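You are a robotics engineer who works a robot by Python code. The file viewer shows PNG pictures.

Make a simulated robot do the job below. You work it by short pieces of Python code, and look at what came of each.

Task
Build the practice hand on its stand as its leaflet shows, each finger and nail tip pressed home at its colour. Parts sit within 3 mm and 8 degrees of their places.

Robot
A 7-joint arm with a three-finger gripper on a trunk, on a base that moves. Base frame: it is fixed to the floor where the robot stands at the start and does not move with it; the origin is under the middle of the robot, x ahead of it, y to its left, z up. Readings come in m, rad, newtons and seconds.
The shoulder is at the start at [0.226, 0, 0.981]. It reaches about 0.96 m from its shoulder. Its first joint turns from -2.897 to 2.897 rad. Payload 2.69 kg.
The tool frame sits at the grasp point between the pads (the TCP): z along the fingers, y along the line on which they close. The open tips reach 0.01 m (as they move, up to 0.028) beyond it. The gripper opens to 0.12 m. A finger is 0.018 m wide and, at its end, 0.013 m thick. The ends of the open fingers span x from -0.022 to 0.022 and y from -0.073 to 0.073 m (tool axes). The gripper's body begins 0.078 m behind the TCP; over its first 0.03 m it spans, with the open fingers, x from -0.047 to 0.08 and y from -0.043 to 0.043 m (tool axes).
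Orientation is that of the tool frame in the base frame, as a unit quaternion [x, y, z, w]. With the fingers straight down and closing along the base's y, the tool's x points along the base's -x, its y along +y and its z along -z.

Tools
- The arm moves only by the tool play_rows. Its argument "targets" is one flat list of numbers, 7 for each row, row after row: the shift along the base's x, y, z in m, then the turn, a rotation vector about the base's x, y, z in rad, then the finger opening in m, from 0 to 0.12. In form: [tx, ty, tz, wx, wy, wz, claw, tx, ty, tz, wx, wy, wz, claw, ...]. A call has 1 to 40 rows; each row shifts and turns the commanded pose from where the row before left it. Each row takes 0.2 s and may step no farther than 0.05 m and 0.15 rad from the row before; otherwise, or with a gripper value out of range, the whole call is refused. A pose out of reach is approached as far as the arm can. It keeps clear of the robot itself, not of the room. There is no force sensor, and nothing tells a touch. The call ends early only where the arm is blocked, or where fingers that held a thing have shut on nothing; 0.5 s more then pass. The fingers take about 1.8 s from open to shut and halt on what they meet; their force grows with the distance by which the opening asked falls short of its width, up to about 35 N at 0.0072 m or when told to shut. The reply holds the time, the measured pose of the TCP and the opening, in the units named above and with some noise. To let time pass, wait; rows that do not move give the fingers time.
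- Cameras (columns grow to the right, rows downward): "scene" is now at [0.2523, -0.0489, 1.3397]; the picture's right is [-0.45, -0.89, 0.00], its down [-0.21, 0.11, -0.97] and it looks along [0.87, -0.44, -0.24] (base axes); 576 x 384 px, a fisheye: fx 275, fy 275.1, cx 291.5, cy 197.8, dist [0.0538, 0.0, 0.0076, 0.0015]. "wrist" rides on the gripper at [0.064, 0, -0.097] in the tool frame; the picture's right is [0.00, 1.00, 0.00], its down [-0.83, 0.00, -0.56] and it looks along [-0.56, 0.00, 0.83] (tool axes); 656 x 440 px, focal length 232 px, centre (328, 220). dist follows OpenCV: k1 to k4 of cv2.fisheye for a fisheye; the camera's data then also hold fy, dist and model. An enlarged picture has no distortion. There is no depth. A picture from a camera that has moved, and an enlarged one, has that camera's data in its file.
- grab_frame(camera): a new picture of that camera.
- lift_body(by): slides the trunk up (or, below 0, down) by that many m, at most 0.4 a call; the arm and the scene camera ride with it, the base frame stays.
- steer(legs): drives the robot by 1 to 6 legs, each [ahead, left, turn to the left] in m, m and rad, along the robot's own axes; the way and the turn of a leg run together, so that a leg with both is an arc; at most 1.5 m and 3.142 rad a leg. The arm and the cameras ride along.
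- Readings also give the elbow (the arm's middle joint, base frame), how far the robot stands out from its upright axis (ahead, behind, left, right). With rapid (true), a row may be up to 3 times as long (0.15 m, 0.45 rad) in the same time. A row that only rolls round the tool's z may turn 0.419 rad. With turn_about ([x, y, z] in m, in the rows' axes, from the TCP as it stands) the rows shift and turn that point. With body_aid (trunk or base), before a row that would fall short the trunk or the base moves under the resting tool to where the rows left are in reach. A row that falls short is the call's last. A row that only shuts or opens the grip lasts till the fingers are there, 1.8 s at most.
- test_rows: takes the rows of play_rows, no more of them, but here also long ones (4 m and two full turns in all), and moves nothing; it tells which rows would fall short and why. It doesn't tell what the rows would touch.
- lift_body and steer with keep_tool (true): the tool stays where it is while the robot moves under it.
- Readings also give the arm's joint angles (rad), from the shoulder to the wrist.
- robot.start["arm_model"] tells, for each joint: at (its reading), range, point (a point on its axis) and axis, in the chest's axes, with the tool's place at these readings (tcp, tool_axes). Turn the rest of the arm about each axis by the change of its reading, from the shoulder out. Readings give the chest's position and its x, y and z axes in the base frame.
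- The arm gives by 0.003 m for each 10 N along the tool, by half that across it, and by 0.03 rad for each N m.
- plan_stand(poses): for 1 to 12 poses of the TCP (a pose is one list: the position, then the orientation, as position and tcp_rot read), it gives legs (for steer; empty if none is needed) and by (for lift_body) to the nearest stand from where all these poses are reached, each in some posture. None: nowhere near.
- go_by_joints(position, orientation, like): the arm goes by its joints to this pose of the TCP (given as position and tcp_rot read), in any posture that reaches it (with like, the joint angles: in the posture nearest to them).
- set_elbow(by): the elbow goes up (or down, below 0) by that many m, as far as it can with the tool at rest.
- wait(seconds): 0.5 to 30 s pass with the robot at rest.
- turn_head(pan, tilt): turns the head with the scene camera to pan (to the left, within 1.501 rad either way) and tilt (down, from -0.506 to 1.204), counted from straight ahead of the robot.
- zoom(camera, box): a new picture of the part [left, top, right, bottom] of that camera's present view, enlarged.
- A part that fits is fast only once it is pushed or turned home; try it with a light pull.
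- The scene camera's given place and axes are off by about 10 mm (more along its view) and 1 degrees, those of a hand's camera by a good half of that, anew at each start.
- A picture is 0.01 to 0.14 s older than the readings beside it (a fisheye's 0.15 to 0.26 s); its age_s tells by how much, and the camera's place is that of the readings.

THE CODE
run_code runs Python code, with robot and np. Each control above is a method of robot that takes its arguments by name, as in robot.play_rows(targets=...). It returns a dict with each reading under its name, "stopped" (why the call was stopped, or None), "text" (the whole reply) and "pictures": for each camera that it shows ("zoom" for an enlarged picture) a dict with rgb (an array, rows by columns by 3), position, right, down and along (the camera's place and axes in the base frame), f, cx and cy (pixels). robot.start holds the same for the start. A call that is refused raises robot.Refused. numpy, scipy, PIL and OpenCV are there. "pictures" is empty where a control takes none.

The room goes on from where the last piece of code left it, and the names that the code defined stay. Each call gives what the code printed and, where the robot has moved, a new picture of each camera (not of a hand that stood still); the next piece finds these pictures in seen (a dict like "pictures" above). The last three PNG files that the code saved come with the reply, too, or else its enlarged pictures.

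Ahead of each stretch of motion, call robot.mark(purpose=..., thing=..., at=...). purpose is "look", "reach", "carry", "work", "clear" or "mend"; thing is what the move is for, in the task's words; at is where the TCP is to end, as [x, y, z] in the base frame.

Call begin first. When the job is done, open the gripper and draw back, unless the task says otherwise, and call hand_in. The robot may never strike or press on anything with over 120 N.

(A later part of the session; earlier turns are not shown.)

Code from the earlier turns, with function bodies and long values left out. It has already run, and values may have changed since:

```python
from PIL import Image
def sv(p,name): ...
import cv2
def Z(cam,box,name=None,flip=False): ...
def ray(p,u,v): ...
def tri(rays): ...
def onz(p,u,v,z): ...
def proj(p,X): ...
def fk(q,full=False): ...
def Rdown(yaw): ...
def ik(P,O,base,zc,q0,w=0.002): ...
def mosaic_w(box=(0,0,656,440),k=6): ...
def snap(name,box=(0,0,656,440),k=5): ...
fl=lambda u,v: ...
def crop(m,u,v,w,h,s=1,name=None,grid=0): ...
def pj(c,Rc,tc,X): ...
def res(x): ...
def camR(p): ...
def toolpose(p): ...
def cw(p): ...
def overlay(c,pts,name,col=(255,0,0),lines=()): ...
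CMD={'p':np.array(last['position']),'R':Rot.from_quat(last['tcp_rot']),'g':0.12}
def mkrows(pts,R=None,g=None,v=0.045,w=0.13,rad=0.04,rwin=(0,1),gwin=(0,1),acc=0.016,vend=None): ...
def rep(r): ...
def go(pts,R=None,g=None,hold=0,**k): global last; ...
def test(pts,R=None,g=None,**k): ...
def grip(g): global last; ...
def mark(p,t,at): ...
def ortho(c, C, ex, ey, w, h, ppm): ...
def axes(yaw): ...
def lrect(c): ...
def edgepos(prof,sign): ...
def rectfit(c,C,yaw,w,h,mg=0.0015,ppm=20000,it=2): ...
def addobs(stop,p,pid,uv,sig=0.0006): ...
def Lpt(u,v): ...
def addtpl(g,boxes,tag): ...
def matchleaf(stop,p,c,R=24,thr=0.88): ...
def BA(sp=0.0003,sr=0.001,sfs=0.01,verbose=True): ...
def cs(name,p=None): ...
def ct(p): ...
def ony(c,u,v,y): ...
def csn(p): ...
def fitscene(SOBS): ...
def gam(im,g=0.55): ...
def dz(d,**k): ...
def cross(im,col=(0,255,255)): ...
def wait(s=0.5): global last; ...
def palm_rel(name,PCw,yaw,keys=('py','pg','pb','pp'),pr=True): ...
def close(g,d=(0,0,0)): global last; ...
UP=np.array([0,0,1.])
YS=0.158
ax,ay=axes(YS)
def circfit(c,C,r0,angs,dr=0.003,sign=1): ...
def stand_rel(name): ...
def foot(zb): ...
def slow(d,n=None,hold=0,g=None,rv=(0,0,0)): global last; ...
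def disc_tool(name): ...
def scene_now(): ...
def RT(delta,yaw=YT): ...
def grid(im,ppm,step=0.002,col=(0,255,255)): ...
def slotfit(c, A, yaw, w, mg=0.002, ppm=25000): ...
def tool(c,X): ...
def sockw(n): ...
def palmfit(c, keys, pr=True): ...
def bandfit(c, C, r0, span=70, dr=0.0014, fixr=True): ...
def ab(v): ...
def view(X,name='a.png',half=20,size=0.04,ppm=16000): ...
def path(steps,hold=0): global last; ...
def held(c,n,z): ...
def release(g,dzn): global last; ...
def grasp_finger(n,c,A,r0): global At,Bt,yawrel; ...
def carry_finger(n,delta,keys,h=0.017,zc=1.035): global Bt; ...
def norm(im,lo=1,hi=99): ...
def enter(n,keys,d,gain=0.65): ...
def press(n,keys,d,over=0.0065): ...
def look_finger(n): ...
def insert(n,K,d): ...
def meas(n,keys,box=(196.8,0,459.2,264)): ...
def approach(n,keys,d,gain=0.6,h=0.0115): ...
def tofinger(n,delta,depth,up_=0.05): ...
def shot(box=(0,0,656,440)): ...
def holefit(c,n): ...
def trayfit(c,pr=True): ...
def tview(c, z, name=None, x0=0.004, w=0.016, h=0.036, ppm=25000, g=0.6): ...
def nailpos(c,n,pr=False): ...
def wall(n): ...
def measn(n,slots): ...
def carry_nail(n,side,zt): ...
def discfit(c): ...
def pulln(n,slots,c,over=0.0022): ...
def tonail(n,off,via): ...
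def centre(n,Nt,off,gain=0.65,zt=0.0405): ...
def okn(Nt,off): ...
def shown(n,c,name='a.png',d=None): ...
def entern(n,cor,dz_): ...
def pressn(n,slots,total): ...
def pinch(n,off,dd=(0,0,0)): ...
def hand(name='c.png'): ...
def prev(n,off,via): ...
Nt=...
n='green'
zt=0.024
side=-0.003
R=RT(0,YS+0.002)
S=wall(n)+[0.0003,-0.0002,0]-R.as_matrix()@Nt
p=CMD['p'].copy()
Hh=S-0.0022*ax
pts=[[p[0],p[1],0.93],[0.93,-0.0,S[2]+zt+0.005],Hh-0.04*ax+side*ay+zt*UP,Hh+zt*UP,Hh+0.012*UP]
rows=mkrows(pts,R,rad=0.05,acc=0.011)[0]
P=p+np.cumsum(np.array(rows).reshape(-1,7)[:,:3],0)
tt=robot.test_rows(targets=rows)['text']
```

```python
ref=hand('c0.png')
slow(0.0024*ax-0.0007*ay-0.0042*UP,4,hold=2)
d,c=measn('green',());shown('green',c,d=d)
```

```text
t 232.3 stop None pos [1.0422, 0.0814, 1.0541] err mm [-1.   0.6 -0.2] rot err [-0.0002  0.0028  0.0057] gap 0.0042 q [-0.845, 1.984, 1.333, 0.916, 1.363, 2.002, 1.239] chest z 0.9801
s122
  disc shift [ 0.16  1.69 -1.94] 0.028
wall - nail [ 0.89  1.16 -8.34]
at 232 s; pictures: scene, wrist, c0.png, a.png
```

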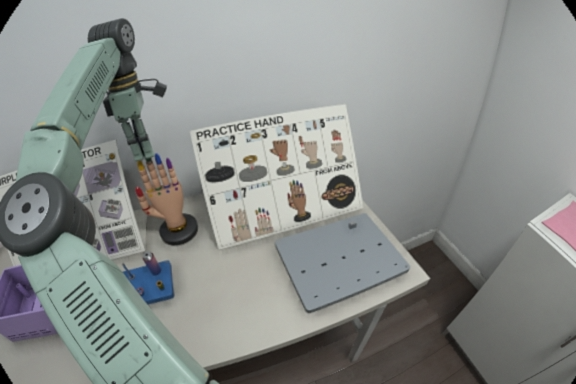

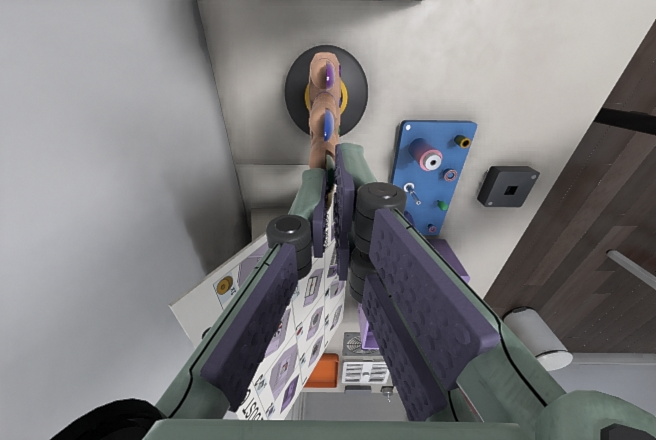

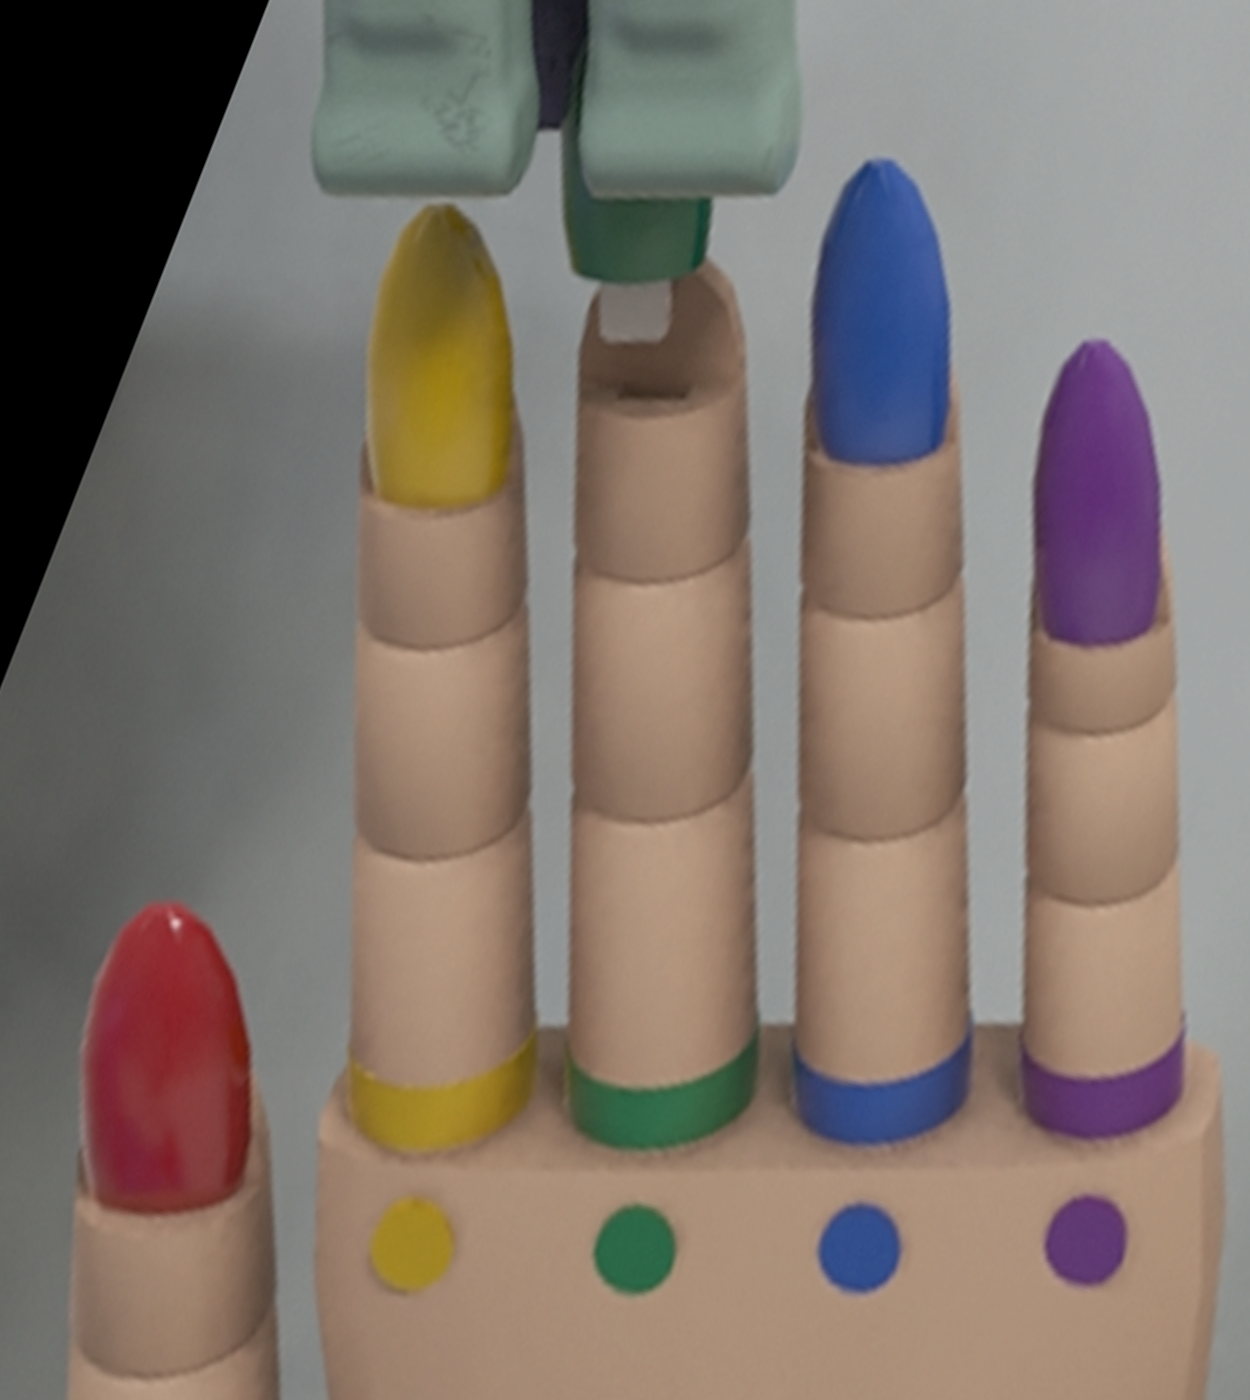

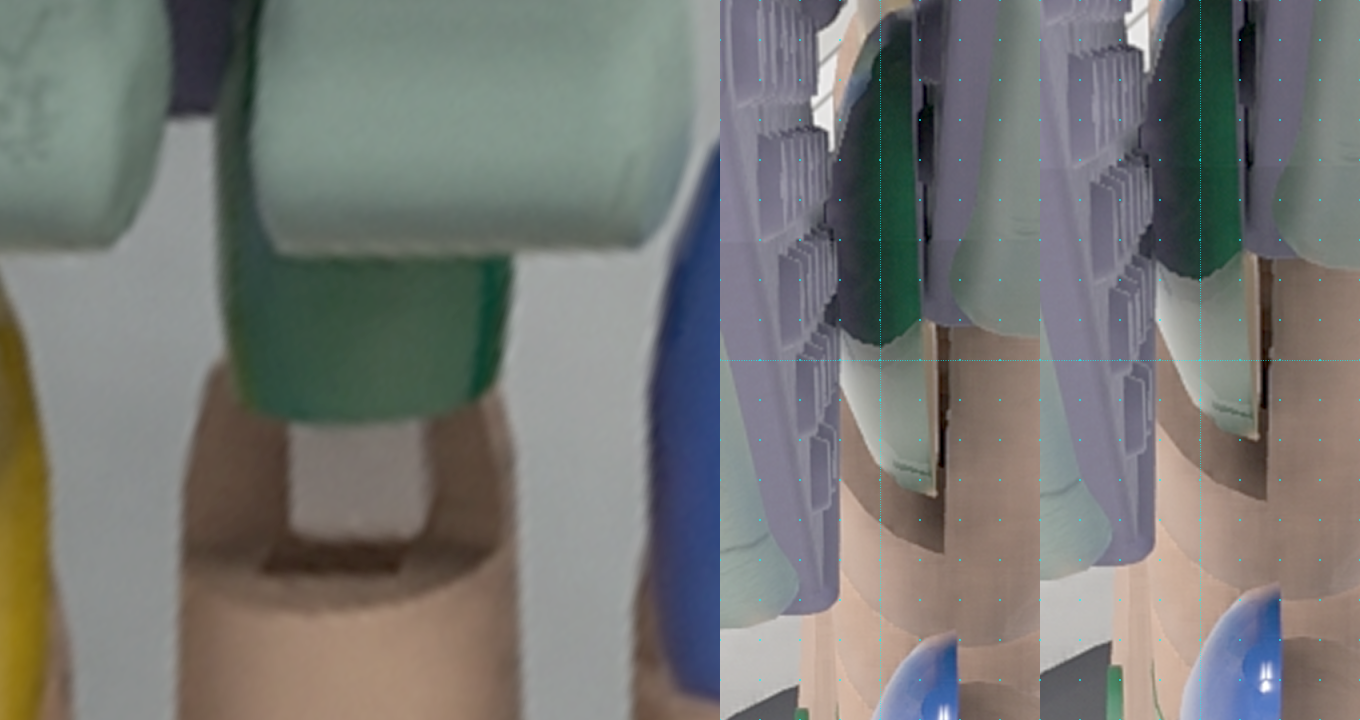

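```python
seat=(CMD['p'][2]+d[2]+(CMD['p'][2]+0.0042-0.01299))/2;print(seat)
entern('green',0.0005*ax+0.0008*ay,d[2])
d,c=measn('green',());shown('green',c,d=d)
```

```text
1.0456893523694932
t 233.7 stop None pos [1.0424, 0.0814, 1.0507] err mm [-1.2 -0.3  1.3] rot err [0.0013 0.0015 0.0057] gap 0.0042 q [-0.85, 1.979, 1.333, 0.927, 1.363, 1.995, 1.236] chest z 0.9801
s123
  disc shift [ 1.39  0.57 -1.11] 0.028
wall - nail [ 1.45  0.4  -4.99]
at 234 s; pictures: scene, wrist, a.png
```

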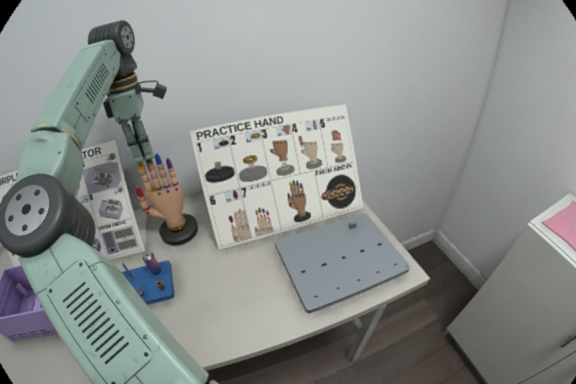

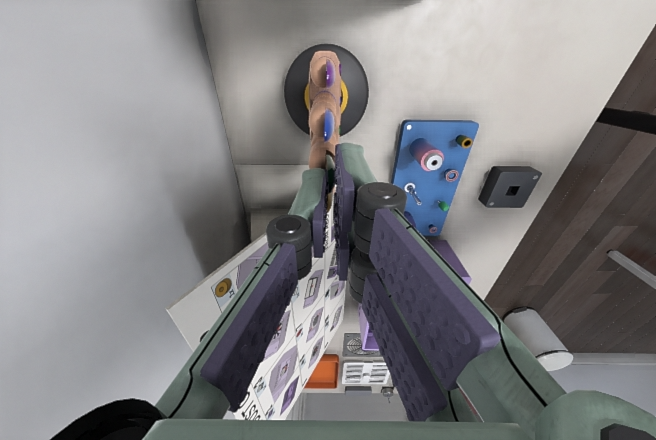

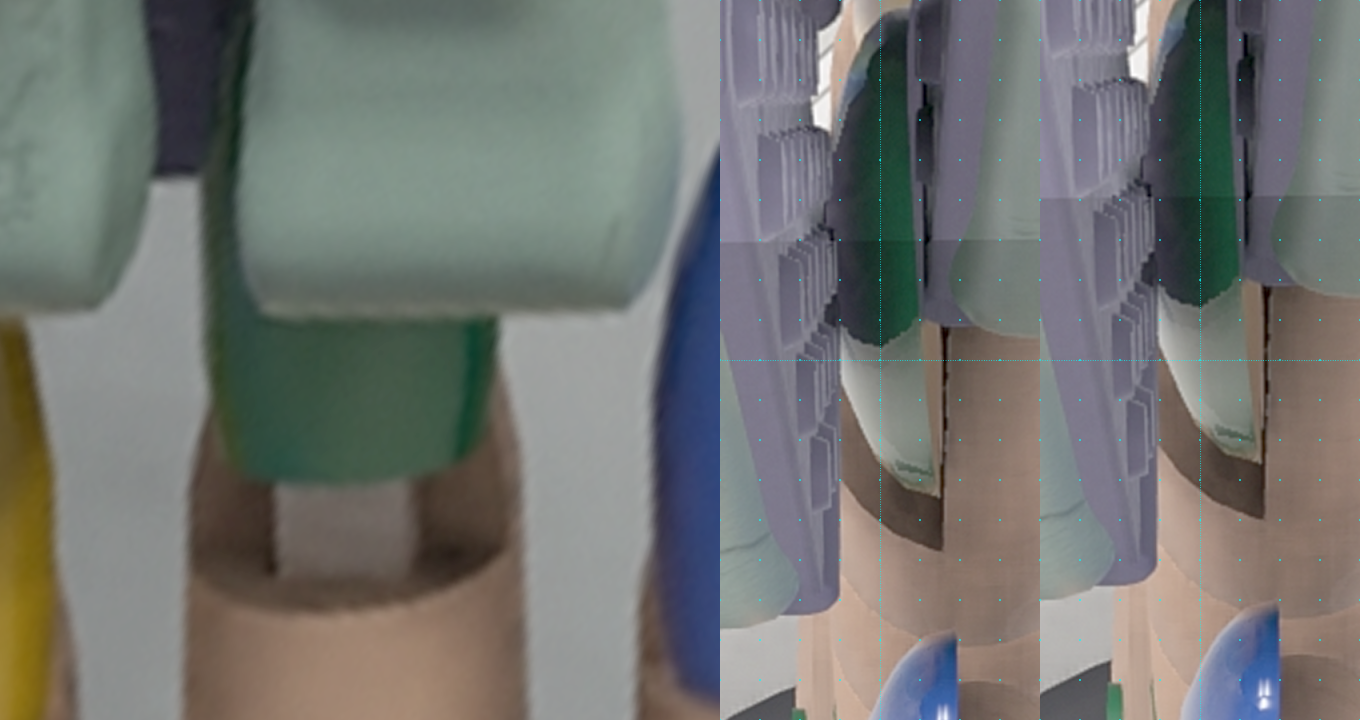

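```python
dzz=seat-0.0072-CMD['p'][2]
path([0.0005*ax+0.0003*ay+dzz/6*UP,0.0002*ax+dzz/6*UP,0.0001*ax+dzz/6*UP]+[dzz/6*UP]*3,hold=3)
d,c=measn('green',());shown('green',c,d=d)
ims=[view(wall('green')+0.002*UP,None,size=0.022,ppm=20000)];hand('c.png')
```

```text
t 235.5 stop None pos [1.0421, 0.0817, 1.0448] err mm [-2.3 -0.4  6.3] rot err [-0.0011 -0.0043  0.0029] gap 0.0042 q [-0.86, 1.969, 1.333, 0.948, 1.365, 1.984, 1.227] chest z 0.9809
s124
  disc shift [ 1.09  1.1  -1.16] 0.03
wall - nail [1.07 0.38 0.84]
at 236 s; pictures: scene, wrist, a.png, c.png
```

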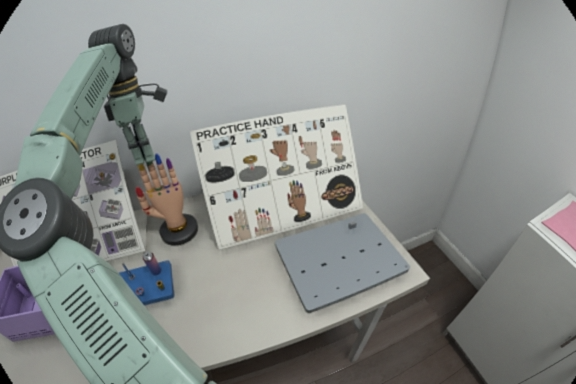

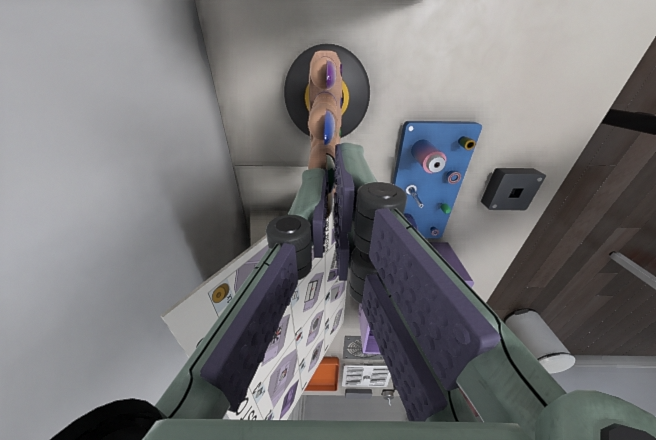

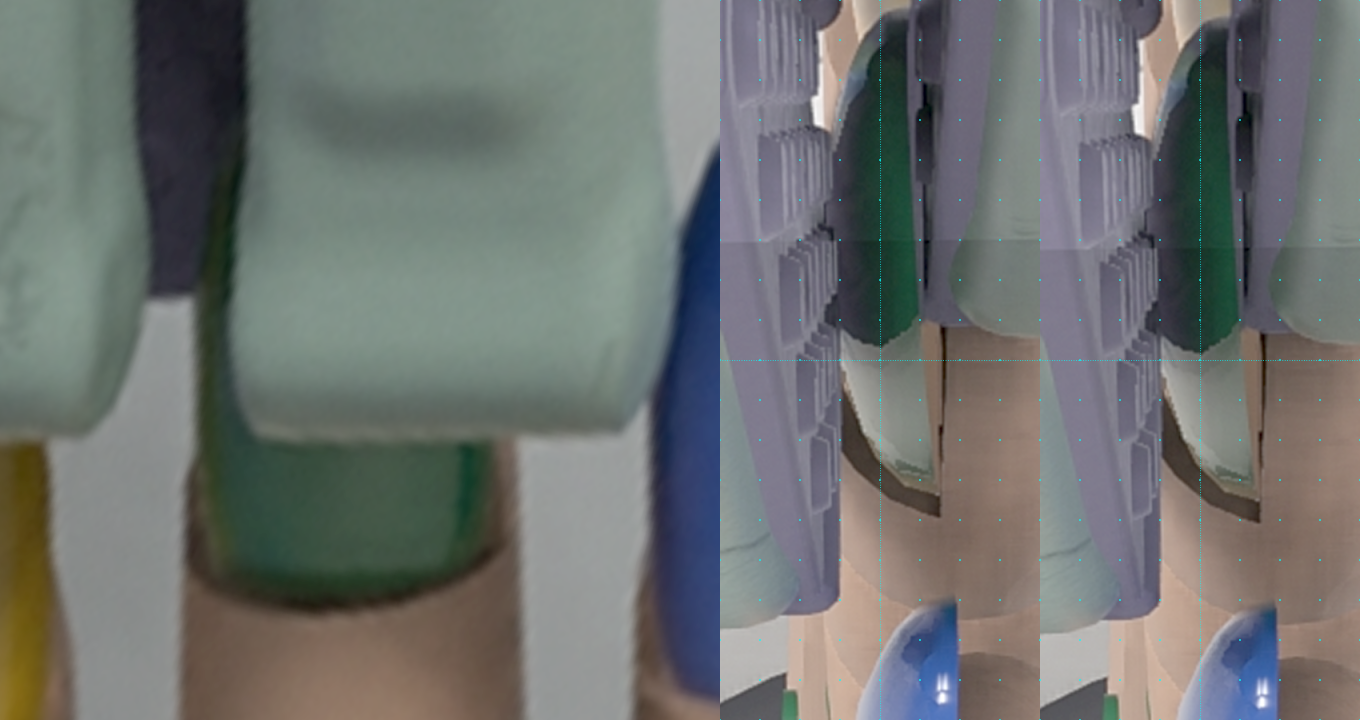

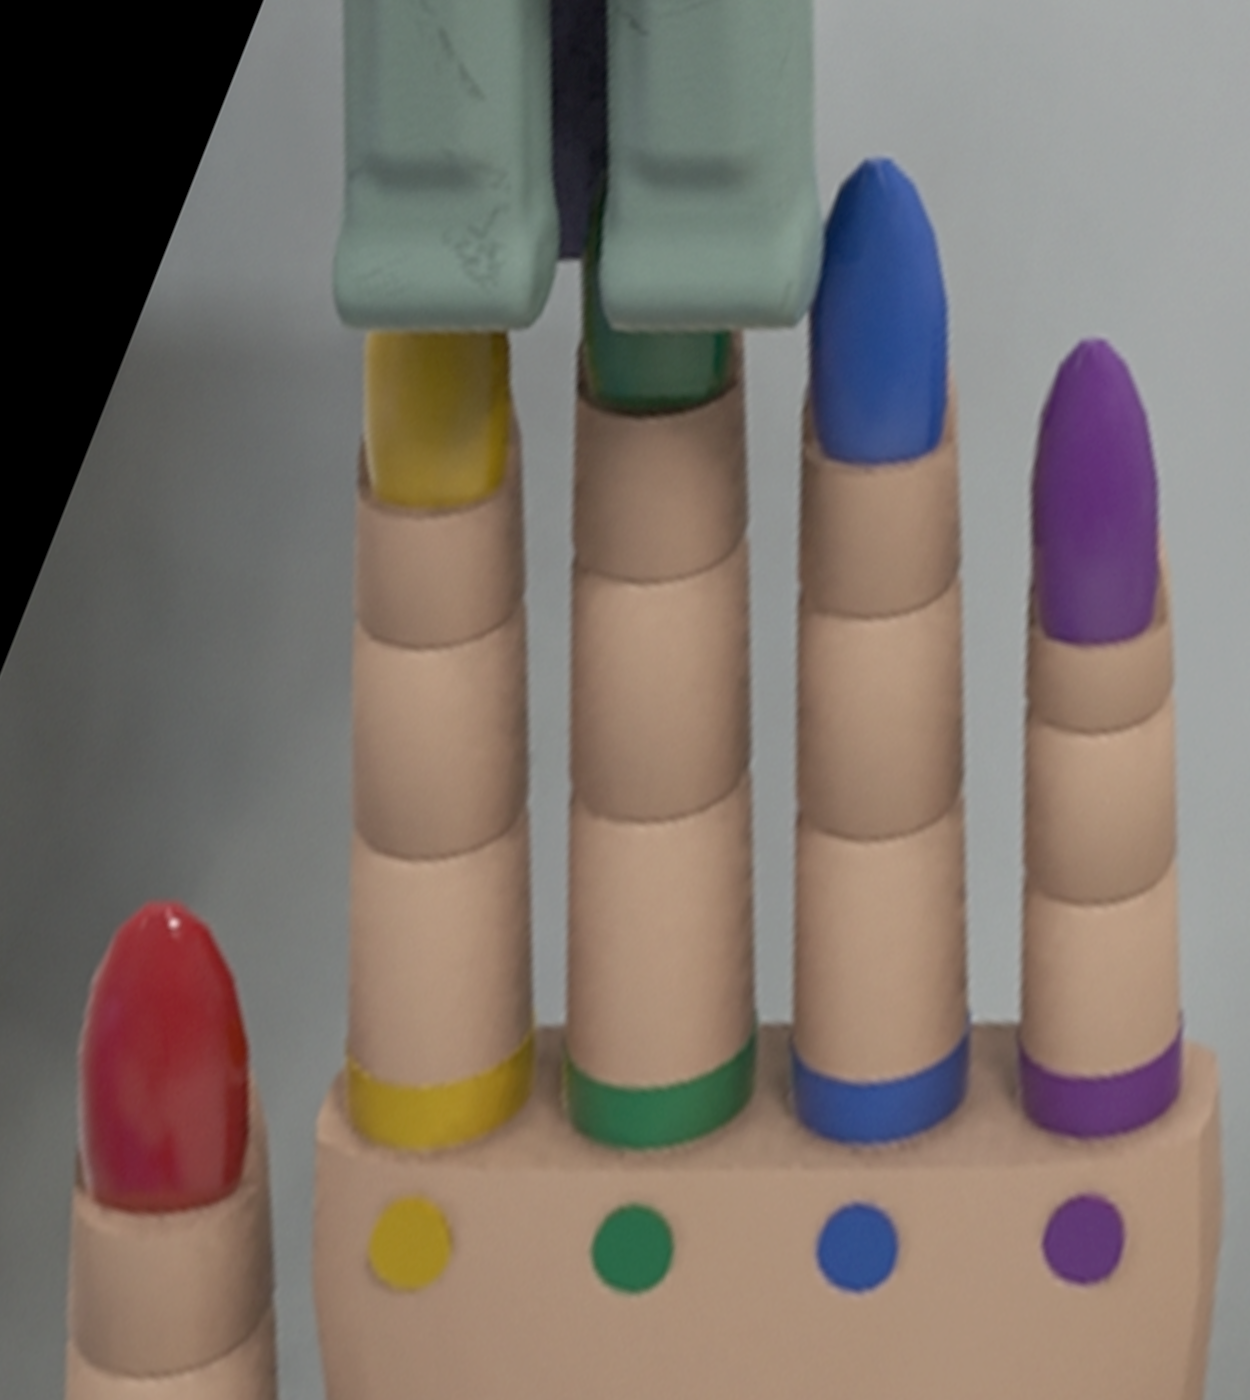

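```python
slow([0,0,seat+0.0003-CMD['p'][2]],4,hold=3)
d,c=measn('green',());shown('green',c,'b.png',d=d)
ims.append(view(wall('green')+0.002*UP,None,size=0.022,ppm=20000));Image.fromarray(np.hstack(ims)).save('a.png')
R=CMD['R'];p=CMD['p']+0.036*UP
for pts in ([p,p-0.16*ax+0.03*ay],[p,p-0.15*ax+0.08*ay]):
    rows=mkrows(pts,R,0.05,rad=0.02,acc=0.011,gwin=(0.3,1))[0]
    r=np.array(rows).reshape(-1,7)
    for q,g in zip(np.cumsum(r[:,:3],0),r[:,6]):print(ab(q).round(1),round(g,3))
    print(robot.test_rows(targets=rows)['text'])
```

```text
t 237.0 stop None pos [1.0423, 0.0821, 1.0454] err mm [-2.1  0.  -0.6] rot err [-0.0002  0.0028  0.0042] gap 0.0042 q [-0.855, 1.972, 1.335, 0.937, 1.363, 1.991, 1.232] chest z 0.9804
s125
  disc shift [ 1.38 -0.29 -1.66] 0.026
wall - nail [ 0.55 -0.02  0.36]
[0.  0.  7.6] 0.0
[-1.3  0.2 26. ] 0.0
[-26.2   4.9  36. ] 0.0
[-65.8  12.3  36. ] 0.05
[-105.4   19.8   36. ] 0.05
[-134.3   25.2   36. ] 0.05
[-152.5   28.6   36. ] 0.05
[-160.   30.   36.] 0.05
every row is in reach
[0.  0.  6.4] 0.0
[-0.3  0.1 22. ] 0.0
[-15.8   8.4  35.9] 0.0
[-45.7  24.4  36. ] 0.05
[-78.8  42.   36. ] 0.05
[-108.8   58.    36. ] 0.05
[-130.6   69.6   36. ] 0.05
[-144.3   77.    36. ] 0.05
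[-150.   80.   36.] 0.05
would fall short: row 8, 9 (row 8: the arm would meet the robot's body; short by 0.004 m and 0.0 rad; another posture of the arm reaches the last pose; with body_aid the robot looks for a place from which the rows are in reach)
at 237 s; pictures: scene, wrist, b.png, a.png
```

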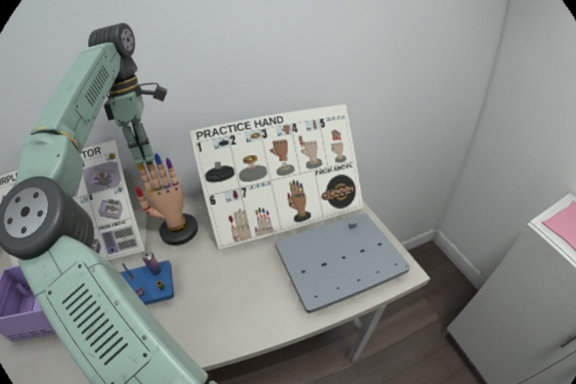

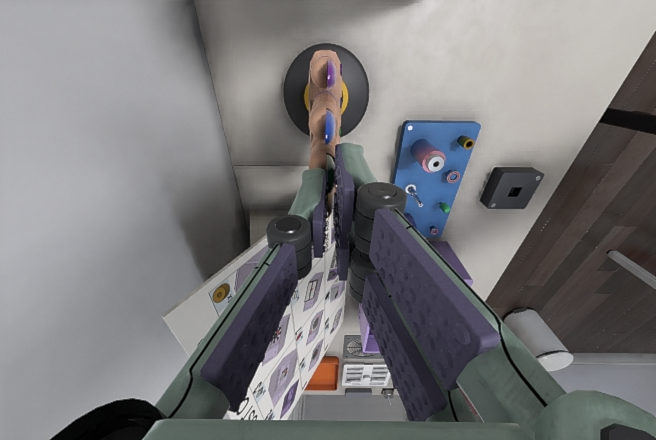

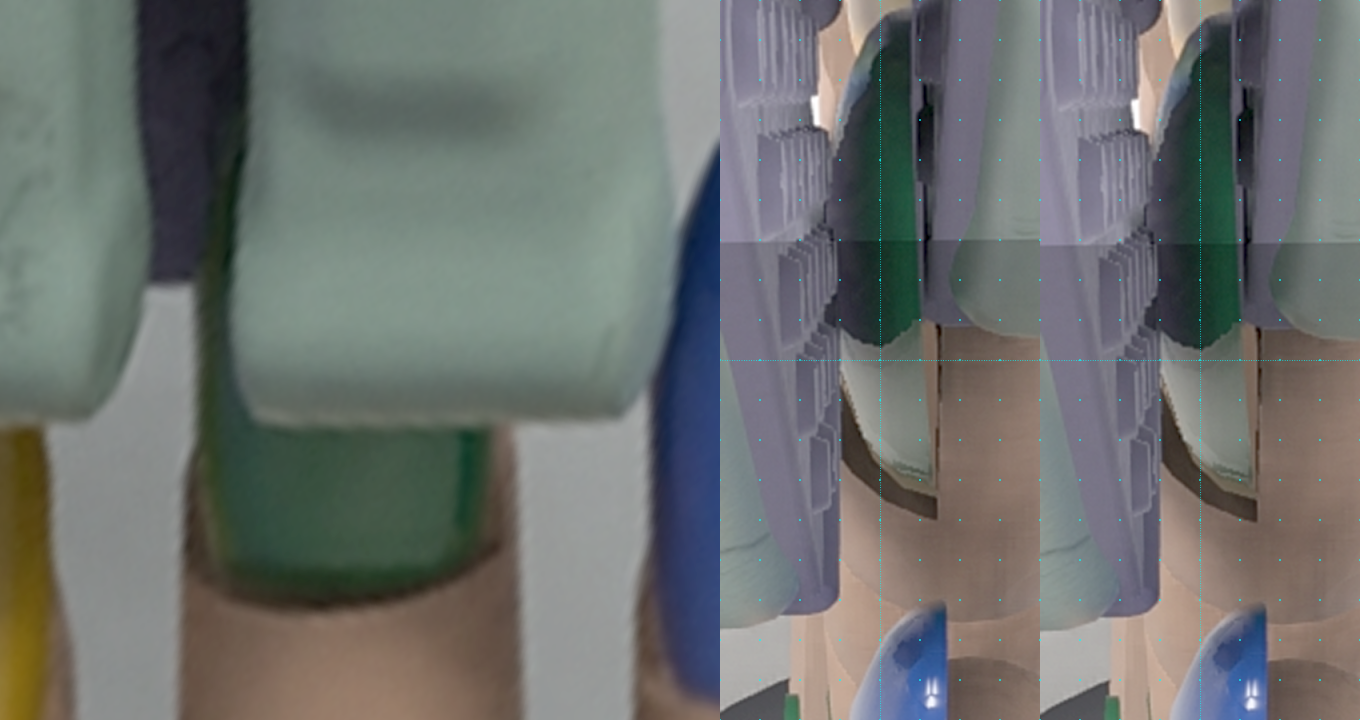

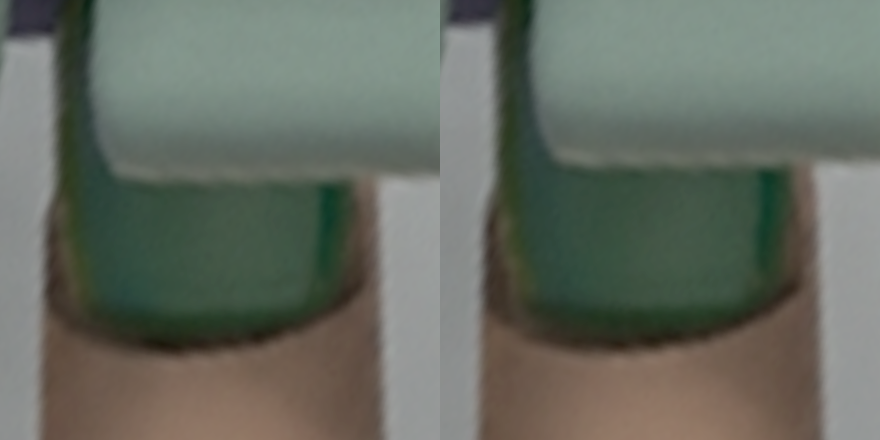

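```python
p=CMD['p']+0.037*UP;E=p-0.15*ax+0.02*ay
mark('clear','green nail tip',E)
release(0.016,-0.001)
go([p,E],CMD['R'],0.06,rad=0.02,acc=0.011,gwin=(0.3,1),hold=1)
hand('c.png');Z('scene',[122,145,222,250],'b.png')
```

```text
t 237.7 stop None pos [1.0424, 0.082, 1.0458] err mm [-2.  -0.1  0.8] rot err [-0.0002  0.0028  0.0042] gap 0.016 q [-0.853, 1.972, 1.335, 0.935, 1.363, 1.991, 1.234] chest z 0.9805
t 239.7 stop None pos [0.8931, 0.0802, 1.0833] err mm [0.  2.  0.3] rot err [ 0.0015 -0.0013  0.0042] gap 0.0595 q [-1.318, 2.035, 1.129, 1.51, 1.091, 1.991, 1.004] chest z 0.9826
at 240 s; pictures: scene, wrist, c.png, b.png
```

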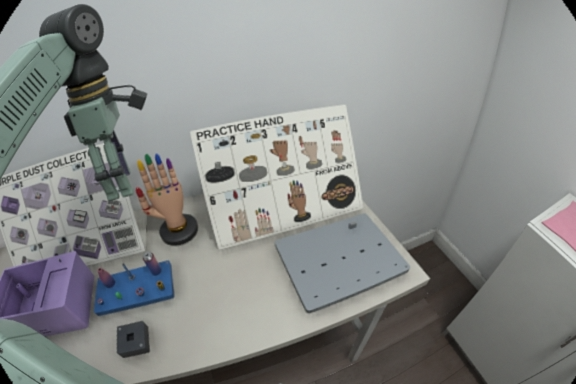

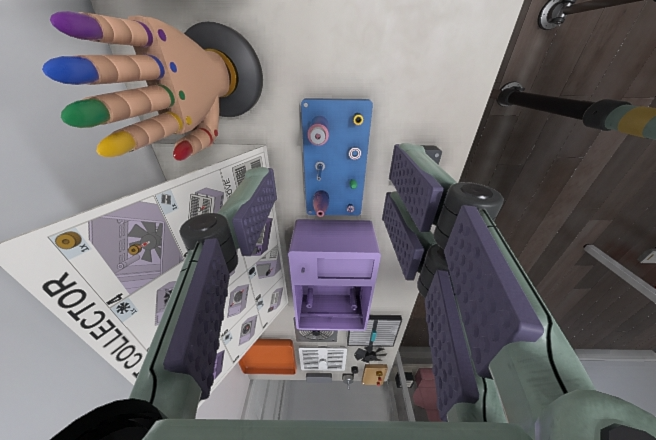

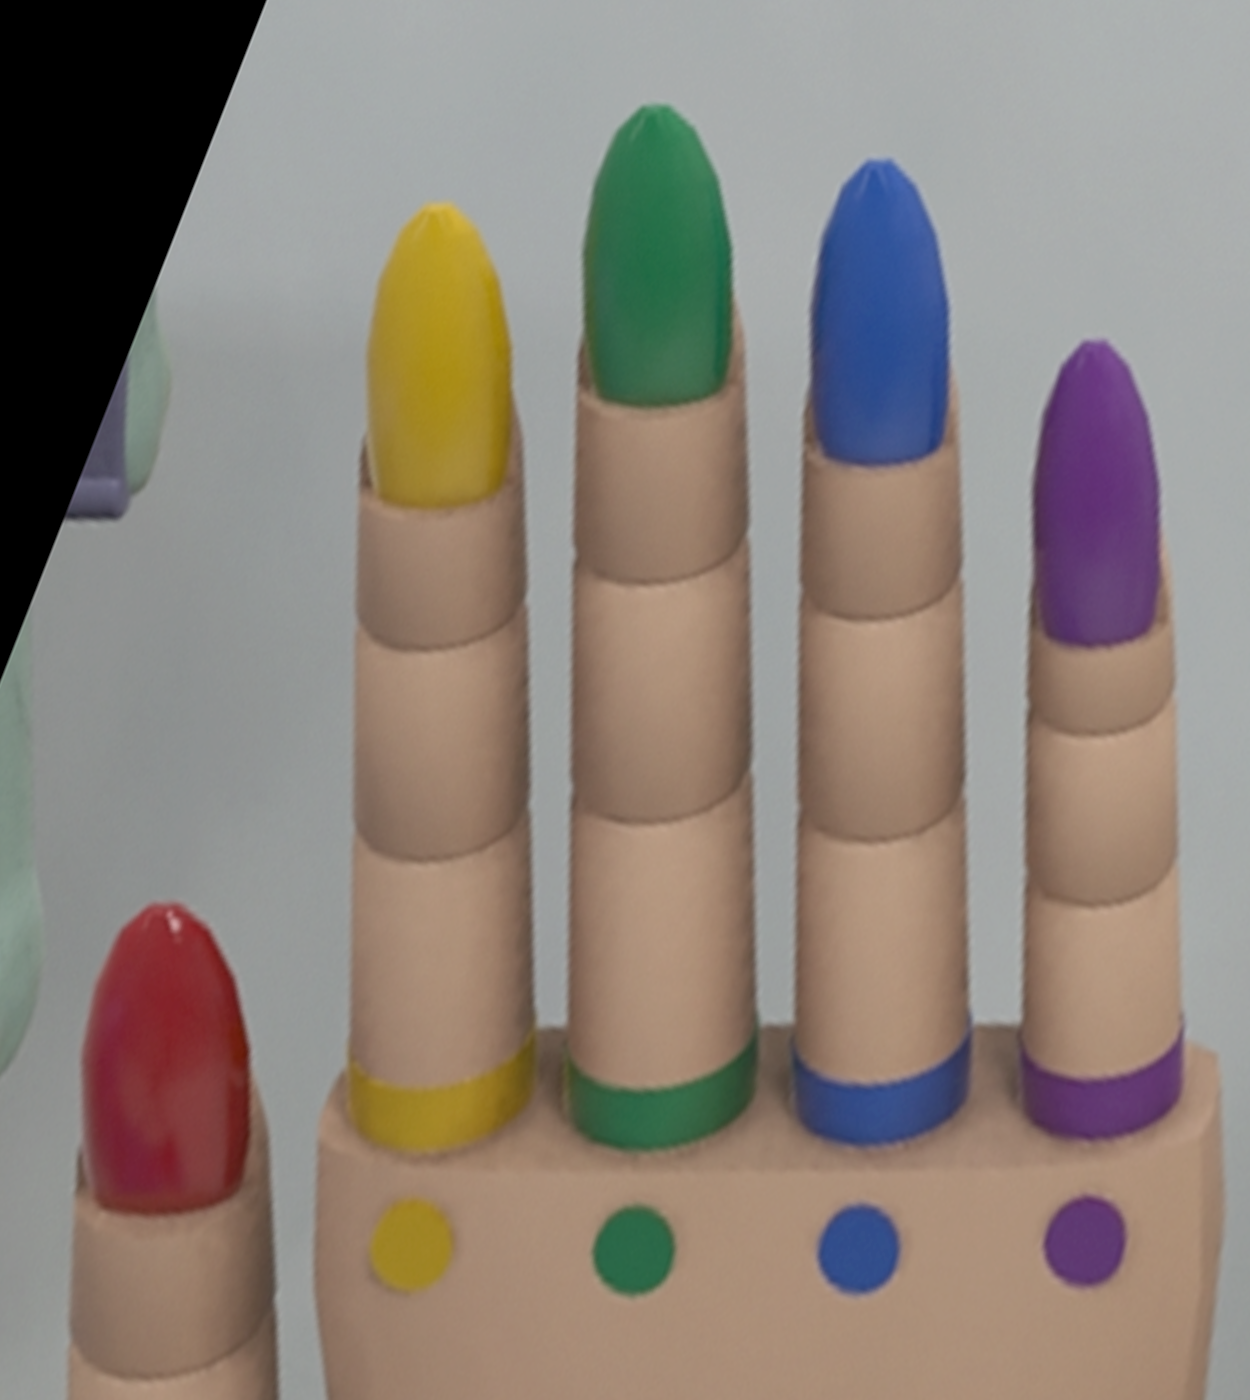

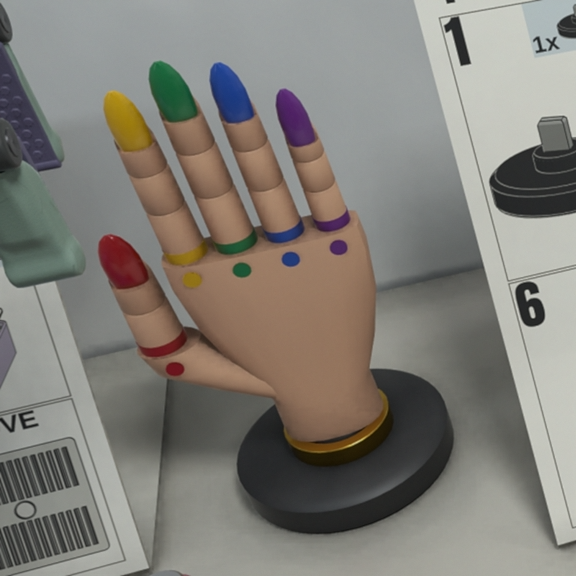

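```python
names=['red','yellow','green','blue','purple']
r1=np.hstack([view(wall(n)+0.002*UP,None,size=0.022,ppm=14000) for n in names])
r2=np.hstack([view(sockw(n)+0.0*UP,None,size=0.028,ppm=11000) for n in names])
w=min(r1.shape[1],r2.shape[1]);Image.fromarray(np.vstack([r1[:,:w],r2[:,:w]])).save('a.png')
a=robot.zoom(camera='scene',box=[188,100,368,252])['pictures']['zoom']['rgb']
b=robot.zoom(camera='scene',box=[272,168,328,228])['pictures']['zoom']['rgb']
e=robot.zoom(camera='scene',box=[152,204,202,250])['pictures']['zoom']['rgb']
Image.fromarray(np.hstack([cv2.resize(x,(int(x.shape[1]*560/x.shape[0]),560)) for x in (a,b,e)])).save('b.png')
Image.fromarray(robot.zoom(camera='wrist',box=[30,0,275,175])['pictures']['zoom']['rgb']).save('c.png')
```

```text
at 240 s; pictures: a.png, b.png, c.png
```

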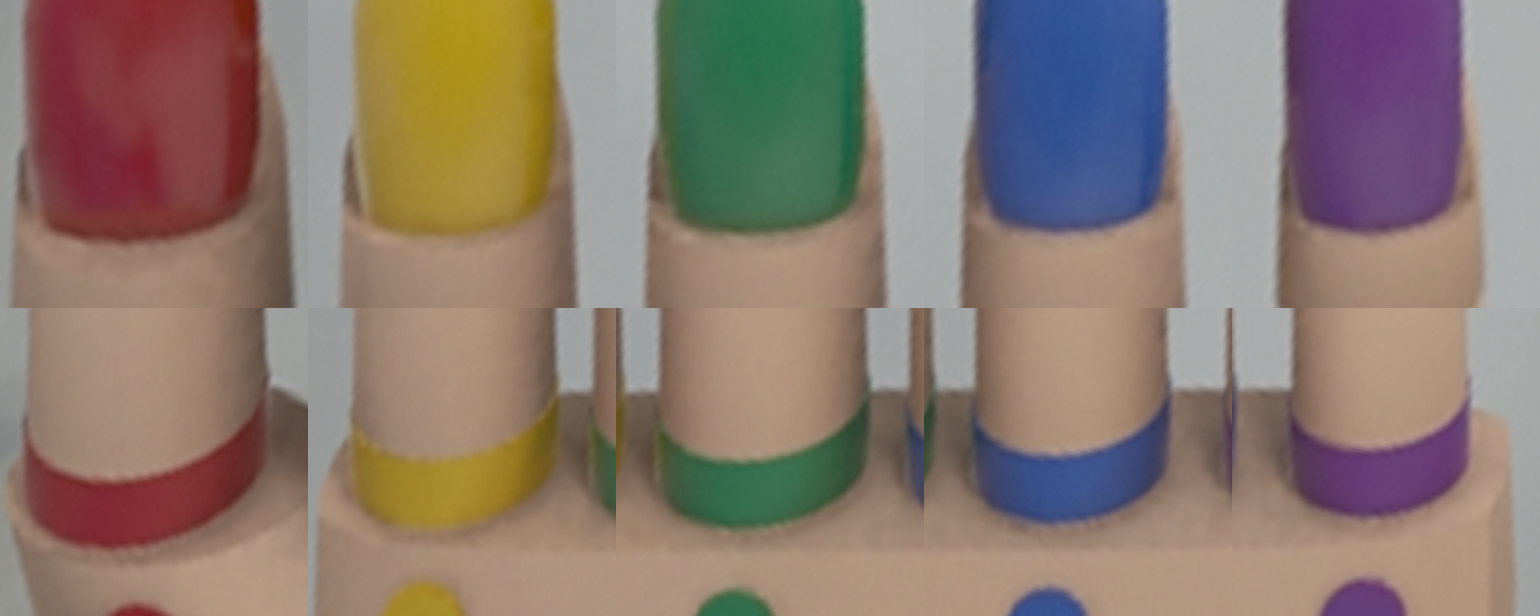

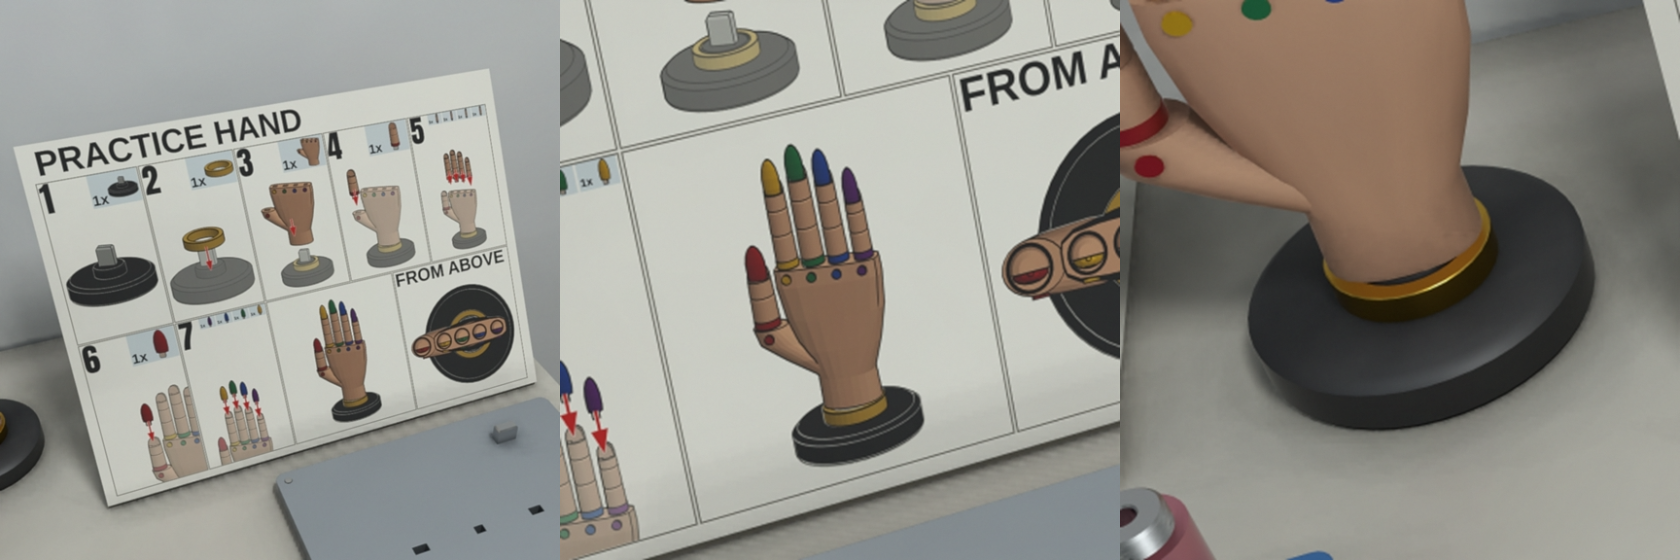

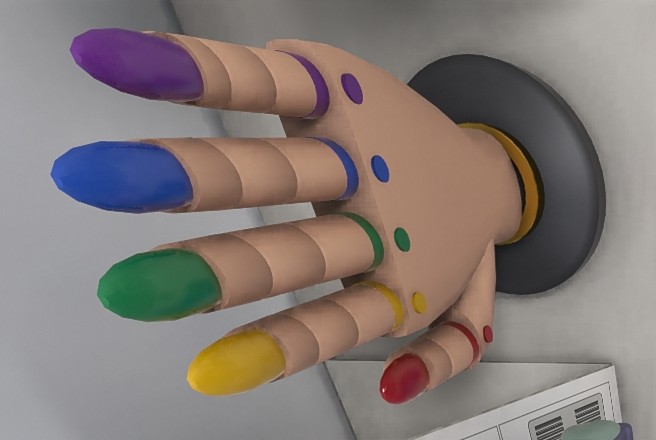

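Request:
hand_in()

```text
Handed in.
```

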